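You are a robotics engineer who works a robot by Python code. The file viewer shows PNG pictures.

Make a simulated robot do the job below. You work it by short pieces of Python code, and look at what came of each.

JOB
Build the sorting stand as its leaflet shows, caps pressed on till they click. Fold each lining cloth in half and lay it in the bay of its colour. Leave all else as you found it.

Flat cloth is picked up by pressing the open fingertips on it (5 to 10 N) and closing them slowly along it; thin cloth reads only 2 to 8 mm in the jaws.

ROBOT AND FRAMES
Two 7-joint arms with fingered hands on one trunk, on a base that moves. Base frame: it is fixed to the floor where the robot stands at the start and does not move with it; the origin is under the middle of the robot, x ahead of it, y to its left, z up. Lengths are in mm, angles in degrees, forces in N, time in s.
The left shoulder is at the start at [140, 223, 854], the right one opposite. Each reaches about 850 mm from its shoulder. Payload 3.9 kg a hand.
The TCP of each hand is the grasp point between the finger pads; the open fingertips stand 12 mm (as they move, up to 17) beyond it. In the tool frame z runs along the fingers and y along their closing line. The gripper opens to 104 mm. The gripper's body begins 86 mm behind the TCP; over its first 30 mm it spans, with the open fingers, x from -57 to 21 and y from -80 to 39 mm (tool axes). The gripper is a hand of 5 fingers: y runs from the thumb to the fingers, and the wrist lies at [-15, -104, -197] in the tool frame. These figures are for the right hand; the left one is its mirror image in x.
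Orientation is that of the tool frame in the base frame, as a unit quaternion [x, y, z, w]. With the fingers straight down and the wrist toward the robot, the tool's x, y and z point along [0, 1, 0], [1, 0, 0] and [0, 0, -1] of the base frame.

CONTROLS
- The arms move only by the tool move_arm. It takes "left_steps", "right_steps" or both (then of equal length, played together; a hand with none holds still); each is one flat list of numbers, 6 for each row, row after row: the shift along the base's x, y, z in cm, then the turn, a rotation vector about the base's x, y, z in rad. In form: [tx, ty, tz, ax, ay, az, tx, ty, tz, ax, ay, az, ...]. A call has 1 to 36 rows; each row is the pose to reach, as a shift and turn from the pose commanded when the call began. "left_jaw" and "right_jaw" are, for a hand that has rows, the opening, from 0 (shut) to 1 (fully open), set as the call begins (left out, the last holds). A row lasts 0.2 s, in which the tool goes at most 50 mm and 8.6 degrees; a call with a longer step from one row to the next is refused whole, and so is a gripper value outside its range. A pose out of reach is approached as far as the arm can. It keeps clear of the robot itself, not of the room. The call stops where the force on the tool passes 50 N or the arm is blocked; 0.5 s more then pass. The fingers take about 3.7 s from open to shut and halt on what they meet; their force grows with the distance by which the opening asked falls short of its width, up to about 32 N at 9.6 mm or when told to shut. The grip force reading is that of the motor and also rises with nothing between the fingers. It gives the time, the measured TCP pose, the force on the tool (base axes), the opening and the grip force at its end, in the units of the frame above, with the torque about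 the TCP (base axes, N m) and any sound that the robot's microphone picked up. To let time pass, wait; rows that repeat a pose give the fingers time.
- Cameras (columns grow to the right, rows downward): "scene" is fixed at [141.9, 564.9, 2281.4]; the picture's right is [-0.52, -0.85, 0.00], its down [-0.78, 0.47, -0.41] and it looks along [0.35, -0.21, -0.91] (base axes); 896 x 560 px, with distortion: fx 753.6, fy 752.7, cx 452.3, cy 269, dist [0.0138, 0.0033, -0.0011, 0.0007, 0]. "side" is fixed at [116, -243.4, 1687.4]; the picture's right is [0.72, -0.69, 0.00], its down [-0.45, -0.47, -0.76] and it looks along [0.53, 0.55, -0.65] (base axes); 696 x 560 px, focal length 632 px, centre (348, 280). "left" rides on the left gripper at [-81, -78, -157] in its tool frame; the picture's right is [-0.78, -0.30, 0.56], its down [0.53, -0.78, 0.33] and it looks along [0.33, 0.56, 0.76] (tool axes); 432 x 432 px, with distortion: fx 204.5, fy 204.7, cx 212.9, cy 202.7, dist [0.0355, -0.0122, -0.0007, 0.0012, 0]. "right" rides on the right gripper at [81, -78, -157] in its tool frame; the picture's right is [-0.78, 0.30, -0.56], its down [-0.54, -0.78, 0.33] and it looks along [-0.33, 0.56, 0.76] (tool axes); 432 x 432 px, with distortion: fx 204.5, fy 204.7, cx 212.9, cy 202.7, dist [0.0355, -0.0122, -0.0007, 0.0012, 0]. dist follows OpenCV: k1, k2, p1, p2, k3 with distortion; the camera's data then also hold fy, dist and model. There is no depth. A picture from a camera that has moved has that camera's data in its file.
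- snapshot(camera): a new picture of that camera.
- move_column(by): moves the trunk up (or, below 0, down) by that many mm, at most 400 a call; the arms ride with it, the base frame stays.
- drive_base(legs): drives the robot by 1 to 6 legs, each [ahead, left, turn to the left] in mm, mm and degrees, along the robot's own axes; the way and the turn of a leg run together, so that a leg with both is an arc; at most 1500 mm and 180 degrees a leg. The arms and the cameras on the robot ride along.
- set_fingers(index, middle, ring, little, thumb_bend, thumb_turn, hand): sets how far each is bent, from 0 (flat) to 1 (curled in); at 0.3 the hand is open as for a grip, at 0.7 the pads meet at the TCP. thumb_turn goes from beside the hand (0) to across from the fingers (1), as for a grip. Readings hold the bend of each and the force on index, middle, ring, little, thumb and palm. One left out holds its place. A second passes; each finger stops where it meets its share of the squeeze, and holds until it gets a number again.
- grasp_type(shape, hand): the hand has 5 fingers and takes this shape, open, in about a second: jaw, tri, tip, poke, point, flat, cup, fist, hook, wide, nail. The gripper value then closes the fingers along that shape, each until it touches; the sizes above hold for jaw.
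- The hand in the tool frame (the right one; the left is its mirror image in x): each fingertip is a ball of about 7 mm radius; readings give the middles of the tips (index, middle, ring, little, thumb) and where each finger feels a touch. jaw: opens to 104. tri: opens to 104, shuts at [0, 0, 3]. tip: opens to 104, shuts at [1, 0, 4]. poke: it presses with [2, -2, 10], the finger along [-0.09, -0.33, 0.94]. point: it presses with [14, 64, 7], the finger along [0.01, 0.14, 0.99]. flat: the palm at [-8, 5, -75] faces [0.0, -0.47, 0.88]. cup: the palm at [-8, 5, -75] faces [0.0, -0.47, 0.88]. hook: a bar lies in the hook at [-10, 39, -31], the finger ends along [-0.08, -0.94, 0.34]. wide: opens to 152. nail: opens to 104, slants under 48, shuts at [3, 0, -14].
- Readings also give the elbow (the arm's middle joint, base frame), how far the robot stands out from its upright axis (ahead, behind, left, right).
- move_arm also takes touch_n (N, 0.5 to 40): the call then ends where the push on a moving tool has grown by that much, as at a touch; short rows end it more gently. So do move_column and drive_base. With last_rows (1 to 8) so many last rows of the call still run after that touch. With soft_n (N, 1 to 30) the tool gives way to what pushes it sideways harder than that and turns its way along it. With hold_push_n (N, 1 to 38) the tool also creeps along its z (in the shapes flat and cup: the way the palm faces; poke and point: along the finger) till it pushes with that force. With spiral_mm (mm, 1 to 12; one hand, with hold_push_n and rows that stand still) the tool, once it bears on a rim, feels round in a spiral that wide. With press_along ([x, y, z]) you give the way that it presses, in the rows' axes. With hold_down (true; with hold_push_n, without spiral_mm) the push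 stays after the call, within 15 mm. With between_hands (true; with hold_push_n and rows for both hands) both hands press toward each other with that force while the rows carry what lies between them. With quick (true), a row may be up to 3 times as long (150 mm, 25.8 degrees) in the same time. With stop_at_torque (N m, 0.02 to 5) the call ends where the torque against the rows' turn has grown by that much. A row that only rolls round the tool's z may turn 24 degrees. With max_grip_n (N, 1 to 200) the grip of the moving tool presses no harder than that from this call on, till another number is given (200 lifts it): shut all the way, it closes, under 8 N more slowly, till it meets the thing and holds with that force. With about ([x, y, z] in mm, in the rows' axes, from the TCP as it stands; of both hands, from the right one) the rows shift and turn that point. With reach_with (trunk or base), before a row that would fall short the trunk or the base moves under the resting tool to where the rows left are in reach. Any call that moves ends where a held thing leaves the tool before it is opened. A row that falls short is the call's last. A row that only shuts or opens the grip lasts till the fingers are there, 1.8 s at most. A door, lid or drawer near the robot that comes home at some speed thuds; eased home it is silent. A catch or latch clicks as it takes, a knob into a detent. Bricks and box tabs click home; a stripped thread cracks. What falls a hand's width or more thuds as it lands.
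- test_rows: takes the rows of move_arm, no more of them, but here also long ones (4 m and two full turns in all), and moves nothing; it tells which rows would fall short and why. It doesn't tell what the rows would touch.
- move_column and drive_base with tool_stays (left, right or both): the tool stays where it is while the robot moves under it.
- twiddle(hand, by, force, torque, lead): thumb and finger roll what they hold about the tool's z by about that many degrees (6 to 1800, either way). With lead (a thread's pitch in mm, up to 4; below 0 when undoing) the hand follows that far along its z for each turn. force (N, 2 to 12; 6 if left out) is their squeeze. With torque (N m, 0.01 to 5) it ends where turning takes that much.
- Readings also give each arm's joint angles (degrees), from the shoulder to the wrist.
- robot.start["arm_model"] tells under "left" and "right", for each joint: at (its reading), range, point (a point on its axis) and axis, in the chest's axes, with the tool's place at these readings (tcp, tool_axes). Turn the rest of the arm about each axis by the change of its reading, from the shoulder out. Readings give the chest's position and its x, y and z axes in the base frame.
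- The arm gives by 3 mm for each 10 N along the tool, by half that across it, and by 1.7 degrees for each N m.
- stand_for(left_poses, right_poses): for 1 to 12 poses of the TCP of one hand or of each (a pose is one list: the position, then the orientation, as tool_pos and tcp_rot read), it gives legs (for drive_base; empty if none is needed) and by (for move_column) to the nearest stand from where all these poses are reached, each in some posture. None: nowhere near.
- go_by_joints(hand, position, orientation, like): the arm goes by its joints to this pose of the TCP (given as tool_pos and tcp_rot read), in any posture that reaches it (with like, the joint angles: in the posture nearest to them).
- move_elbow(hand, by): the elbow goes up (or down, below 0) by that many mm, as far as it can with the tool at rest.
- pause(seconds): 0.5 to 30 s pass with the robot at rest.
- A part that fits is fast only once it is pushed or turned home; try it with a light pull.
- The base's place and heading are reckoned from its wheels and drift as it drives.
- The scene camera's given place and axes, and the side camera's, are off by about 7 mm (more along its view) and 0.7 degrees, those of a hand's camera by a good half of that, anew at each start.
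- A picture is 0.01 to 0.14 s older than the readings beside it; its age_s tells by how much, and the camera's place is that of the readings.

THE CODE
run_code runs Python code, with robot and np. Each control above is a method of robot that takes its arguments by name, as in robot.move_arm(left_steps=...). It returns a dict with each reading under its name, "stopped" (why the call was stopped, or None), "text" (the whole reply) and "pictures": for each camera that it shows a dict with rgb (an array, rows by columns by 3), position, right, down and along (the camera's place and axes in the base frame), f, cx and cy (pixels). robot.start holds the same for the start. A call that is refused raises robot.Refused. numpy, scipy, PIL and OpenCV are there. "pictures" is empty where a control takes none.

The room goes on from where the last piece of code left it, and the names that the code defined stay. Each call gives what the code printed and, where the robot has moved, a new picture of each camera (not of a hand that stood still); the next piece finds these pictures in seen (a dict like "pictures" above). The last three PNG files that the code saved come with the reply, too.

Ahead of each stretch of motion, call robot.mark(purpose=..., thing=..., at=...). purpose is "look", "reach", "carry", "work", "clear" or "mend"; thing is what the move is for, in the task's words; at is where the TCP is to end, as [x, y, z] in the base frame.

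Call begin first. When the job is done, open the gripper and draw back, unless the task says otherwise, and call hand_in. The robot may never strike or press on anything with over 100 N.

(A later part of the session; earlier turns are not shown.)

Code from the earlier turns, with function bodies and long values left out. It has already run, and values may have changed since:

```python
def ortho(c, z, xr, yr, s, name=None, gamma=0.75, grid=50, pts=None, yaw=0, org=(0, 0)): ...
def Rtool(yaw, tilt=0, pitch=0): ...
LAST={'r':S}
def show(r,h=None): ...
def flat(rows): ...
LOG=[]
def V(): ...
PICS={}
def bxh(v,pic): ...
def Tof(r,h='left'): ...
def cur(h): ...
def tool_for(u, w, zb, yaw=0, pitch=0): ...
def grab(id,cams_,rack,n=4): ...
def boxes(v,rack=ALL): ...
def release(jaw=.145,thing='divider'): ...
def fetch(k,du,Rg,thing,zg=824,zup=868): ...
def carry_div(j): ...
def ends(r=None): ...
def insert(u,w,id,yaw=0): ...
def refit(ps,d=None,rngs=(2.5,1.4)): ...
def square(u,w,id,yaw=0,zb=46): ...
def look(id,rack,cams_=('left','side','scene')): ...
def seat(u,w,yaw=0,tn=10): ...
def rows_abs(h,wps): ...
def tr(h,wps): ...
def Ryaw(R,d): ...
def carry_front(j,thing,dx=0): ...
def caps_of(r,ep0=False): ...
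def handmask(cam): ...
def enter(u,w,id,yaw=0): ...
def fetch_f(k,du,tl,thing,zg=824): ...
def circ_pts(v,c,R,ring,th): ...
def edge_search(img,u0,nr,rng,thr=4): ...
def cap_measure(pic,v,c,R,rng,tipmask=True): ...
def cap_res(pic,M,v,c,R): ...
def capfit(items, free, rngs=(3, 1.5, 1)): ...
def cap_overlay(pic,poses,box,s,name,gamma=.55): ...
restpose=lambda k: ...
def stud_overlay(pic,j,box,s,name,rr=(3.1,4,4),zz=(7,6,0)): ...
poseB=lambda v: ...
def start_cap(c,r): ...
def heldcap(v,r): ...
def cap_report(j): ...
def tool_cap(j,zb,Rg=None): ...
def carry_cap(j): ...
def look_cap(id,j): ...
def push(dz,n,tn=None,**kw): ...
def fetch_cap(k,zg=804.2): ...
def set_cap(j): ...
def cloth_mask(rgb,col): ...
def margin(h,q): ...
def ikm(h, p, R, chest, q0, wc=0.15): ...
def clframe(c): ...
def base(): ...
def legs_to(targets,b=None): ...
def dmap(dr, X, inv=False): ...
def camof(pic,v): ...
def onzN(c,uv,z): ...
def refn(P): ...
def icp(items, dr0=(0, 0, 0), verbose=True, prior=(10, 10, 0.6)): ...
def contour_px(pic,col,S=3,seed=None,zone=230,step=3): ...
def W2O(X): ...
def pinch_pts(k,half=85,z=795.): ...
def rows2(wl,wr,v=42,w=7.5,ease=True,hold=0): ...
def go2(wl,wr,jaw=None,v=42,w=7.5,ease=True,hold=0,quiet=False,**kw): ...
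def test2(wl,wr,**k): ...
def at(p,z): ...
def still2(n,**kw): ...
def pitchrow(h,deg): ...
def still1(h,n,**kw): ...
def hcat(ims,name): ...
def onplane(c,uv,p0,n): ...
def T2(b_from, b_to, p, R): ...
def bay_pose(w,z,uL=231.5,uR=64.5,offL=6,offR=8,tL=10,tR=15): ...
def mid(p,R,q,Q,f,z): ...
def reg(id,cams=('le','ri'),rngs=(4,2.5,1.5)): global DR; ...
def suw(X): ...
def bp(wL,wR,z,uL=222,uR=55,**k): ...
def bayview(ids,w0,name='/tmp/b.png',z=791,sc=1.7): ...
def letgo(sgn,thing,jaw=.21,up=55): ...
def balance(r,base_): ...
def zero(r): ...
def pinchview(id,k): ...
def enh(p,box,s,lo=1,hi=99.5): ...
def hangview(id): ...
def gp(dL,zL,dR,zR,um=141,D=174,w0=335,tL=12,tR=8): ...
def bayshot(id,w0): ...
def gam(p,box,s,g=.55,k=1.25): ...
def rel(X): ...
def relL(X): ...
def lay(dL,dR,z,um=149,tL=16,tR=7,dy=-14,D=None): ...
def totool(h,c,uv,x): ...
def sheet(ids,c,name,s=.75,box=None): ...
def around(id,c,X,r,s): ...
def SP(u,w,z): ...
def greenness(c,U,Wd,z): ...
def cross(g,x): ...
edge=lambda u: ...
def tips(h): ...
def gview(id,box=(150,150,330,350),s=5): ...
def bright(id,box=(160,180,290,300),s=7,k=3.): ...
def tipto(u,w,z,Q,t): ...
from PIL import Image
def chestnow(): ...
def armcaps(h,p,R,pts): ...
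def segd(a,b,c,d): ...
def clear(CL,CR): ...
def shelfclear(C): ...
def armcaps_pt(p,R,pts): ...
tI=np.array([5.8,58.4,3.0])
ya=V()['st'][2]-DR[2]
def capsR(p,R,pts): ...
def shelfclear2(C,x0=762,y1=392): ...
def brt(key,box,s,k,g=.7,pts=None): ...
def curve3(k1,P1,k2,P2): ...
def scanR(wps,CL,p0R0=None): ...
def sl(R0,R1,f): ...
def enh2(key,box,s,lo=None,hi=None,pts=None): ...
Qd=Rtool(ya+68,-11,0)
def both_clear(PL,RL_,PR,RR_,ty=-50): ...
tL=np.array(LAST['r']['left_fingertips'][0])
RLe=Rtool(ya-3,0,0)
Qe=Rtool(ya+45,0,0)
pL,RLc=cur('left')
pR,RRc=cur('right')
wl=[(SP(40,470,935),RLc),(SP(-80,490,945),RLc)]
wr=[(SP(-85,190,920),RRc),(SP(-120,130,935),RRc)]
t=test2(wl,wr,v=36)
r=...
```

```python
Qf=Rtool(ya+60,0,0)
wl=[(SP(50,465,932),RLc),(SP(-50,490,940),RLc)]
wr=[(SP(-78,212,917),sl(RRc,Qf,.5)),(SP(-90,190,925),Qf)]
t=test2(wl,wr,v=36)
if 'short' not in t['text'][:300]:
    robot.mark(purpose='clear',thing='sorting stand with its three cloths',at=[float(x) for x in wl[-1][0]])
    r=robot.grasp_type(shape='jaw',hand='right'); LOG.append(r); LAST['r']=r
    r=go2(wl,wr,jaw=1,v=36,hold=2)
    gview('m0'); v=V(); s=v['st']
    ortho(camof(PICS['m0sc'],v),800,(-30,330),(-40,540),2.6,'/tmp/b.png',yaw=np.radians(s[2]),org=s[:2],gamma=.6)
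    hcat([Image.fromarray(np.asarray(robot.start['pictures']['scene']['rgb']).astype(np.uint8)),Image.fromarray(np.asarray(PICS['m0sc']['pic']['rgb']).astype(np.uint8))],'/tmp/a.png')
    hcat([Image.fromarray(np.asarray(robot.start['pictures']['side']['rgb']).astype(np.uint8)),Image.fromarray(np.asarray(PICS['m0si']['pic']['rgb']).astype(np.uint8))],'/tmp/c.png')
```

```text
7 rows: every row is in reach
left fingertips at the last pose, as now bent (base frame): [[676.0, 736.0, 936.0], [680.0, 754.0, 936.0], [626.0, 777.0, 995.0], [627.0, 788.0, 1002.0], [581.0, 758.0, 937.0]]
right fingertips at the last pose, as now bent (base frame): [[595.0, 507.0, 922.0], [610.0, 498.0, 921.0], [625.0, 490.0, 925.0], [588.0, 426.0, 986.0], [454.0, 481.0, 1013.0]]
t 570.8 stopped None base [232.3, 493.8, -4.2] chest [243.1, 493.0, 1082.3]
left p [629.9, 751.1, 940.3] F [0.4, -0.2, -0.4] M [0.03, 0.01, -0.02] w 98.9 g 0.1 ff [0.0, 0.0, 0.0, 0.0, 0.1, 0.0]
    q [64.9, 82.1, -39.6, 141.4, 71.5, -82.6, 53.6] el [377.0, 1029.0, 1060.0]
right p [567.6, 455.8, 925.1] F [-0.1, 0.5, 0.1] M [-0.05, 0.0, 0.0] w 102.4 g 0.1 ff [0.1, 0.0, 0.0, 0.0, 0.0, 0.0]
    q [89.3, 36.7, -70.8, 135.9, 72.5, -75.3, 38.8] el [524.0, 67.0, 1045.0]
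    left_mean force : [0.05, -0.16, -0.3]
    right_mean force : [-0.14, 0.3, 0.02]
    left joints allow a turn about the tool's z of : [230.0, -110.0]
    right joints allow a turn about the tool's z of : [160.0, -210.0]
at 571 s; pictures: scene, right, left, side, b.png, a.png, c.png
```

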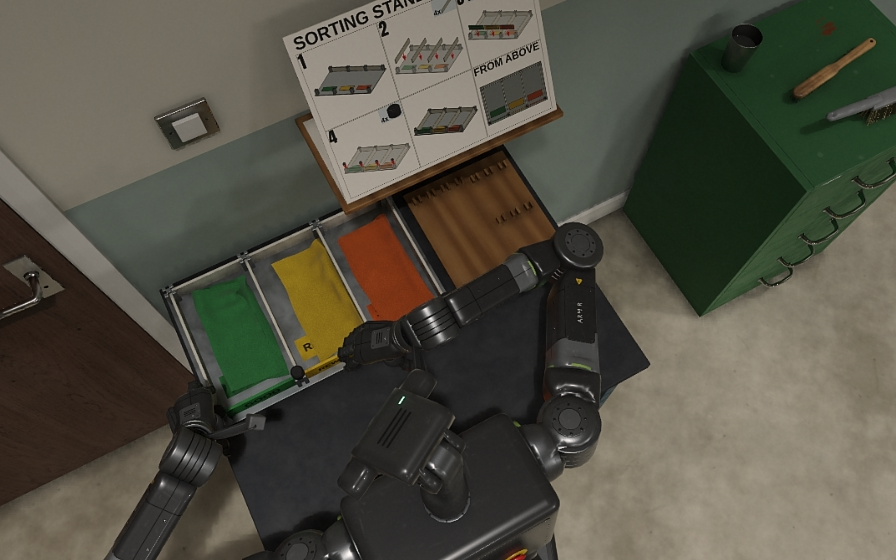

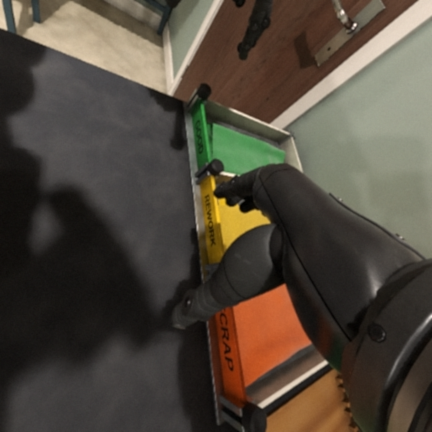

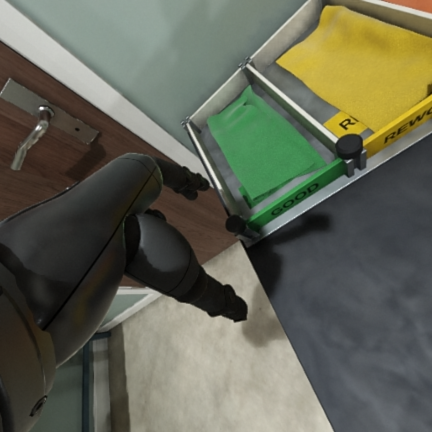

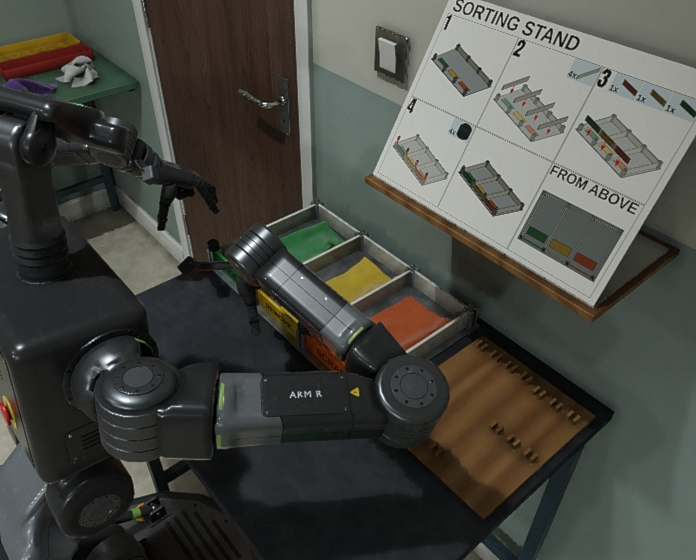

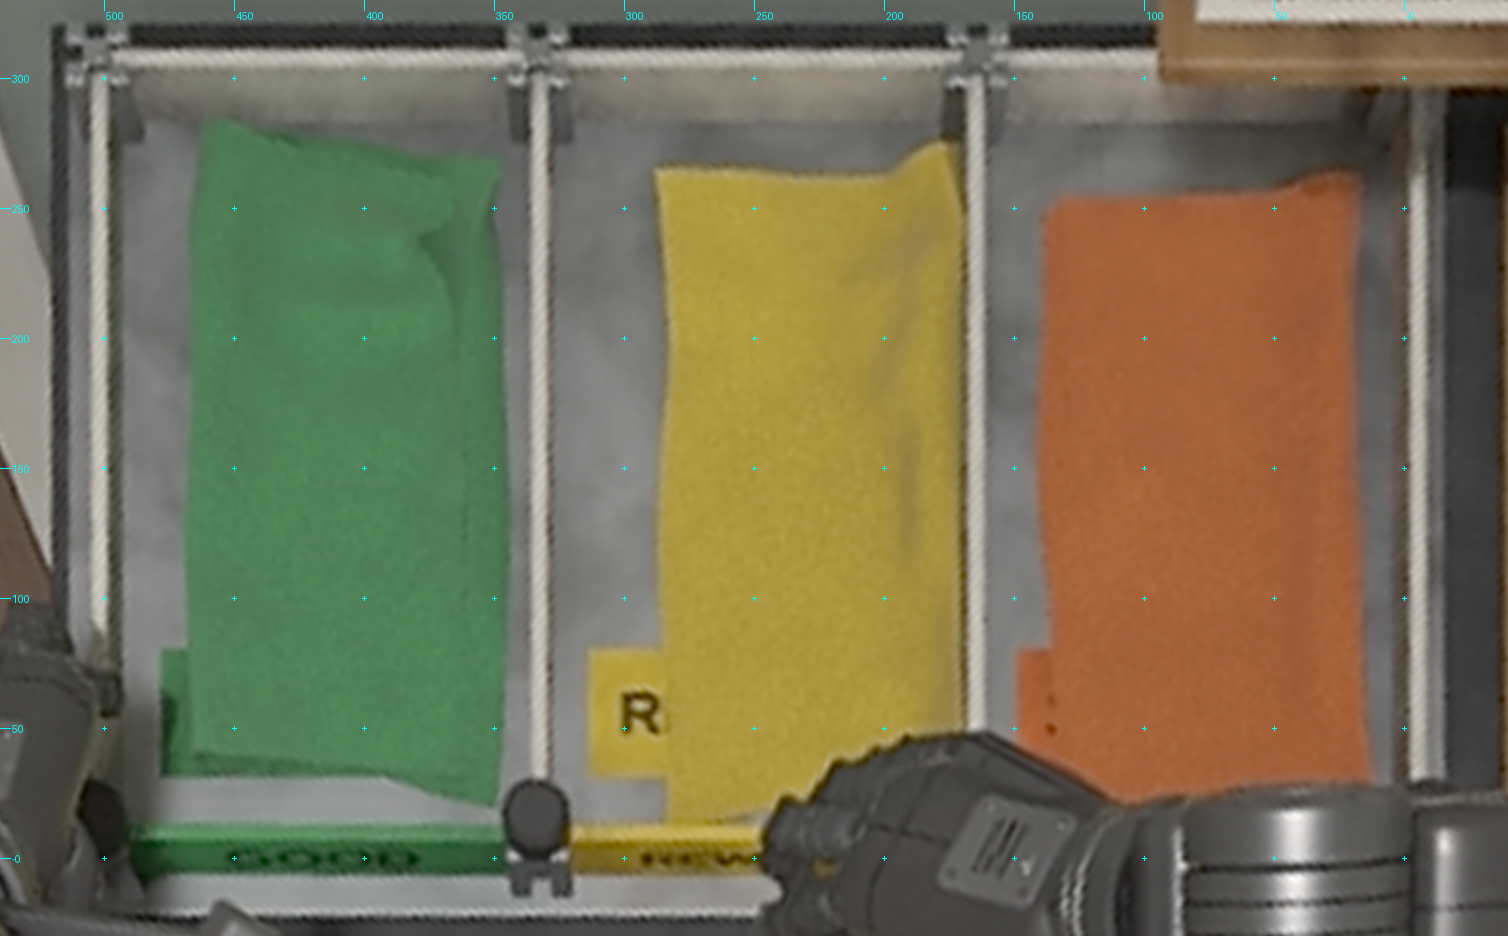

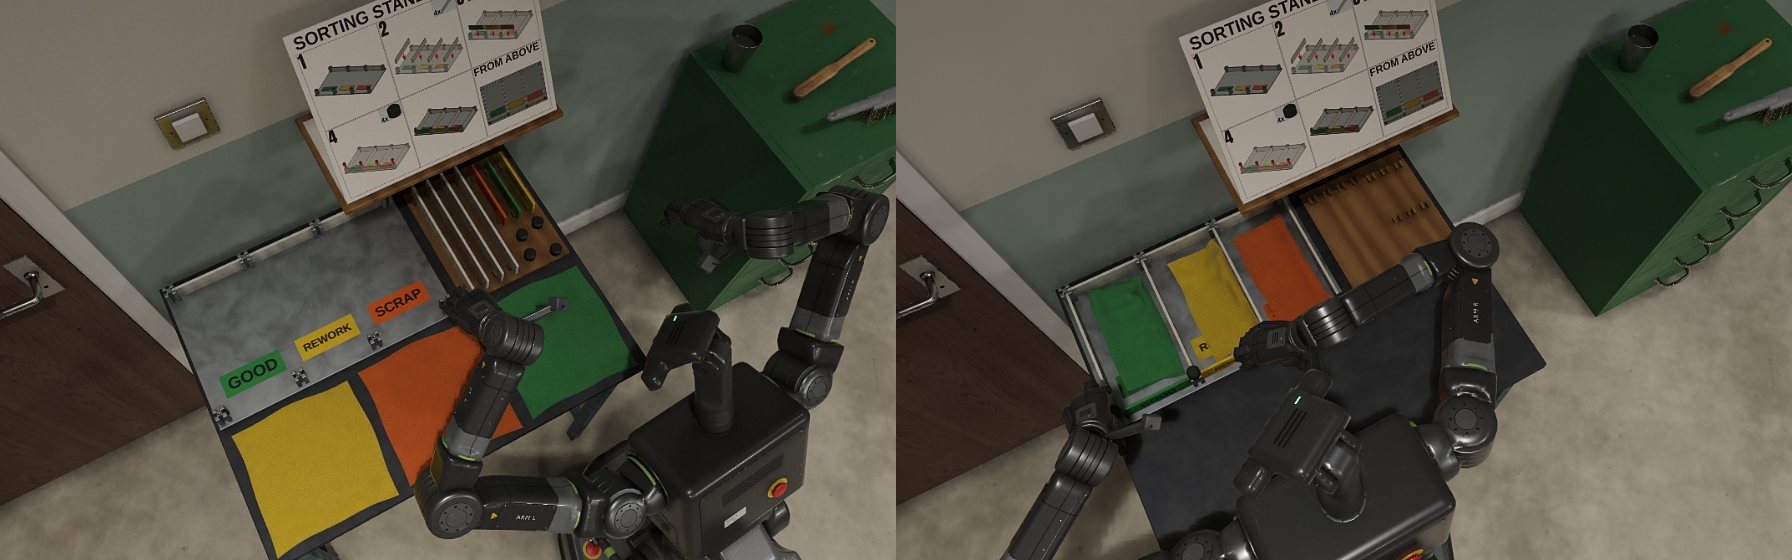

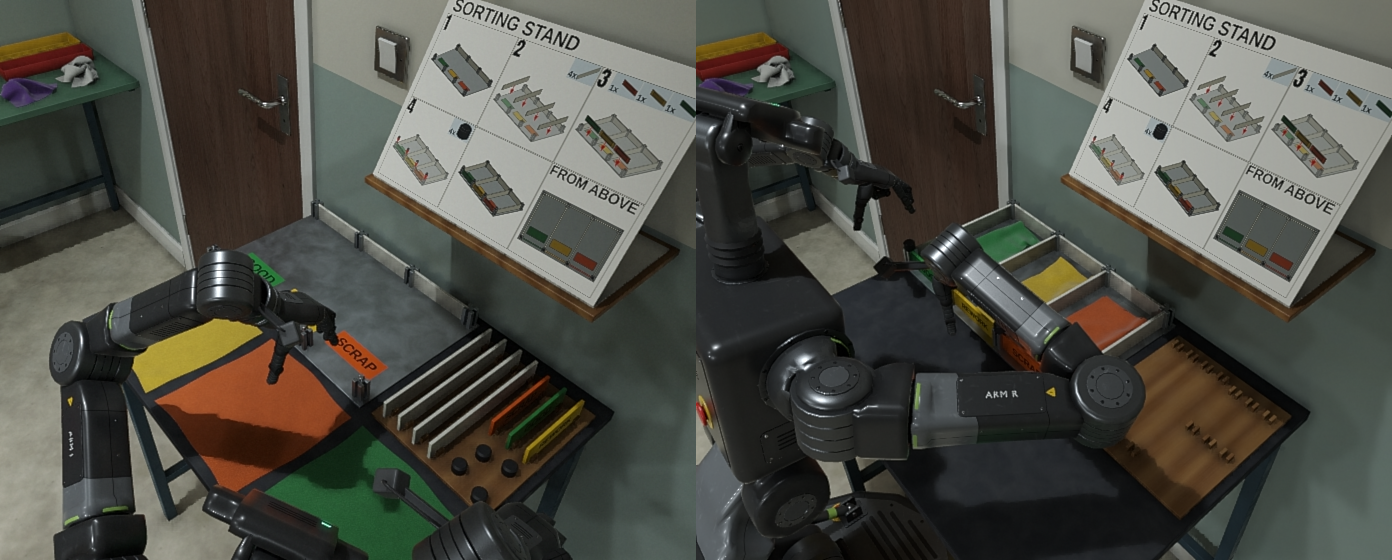

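Request:
hand_in()

```text
Handed in.
```

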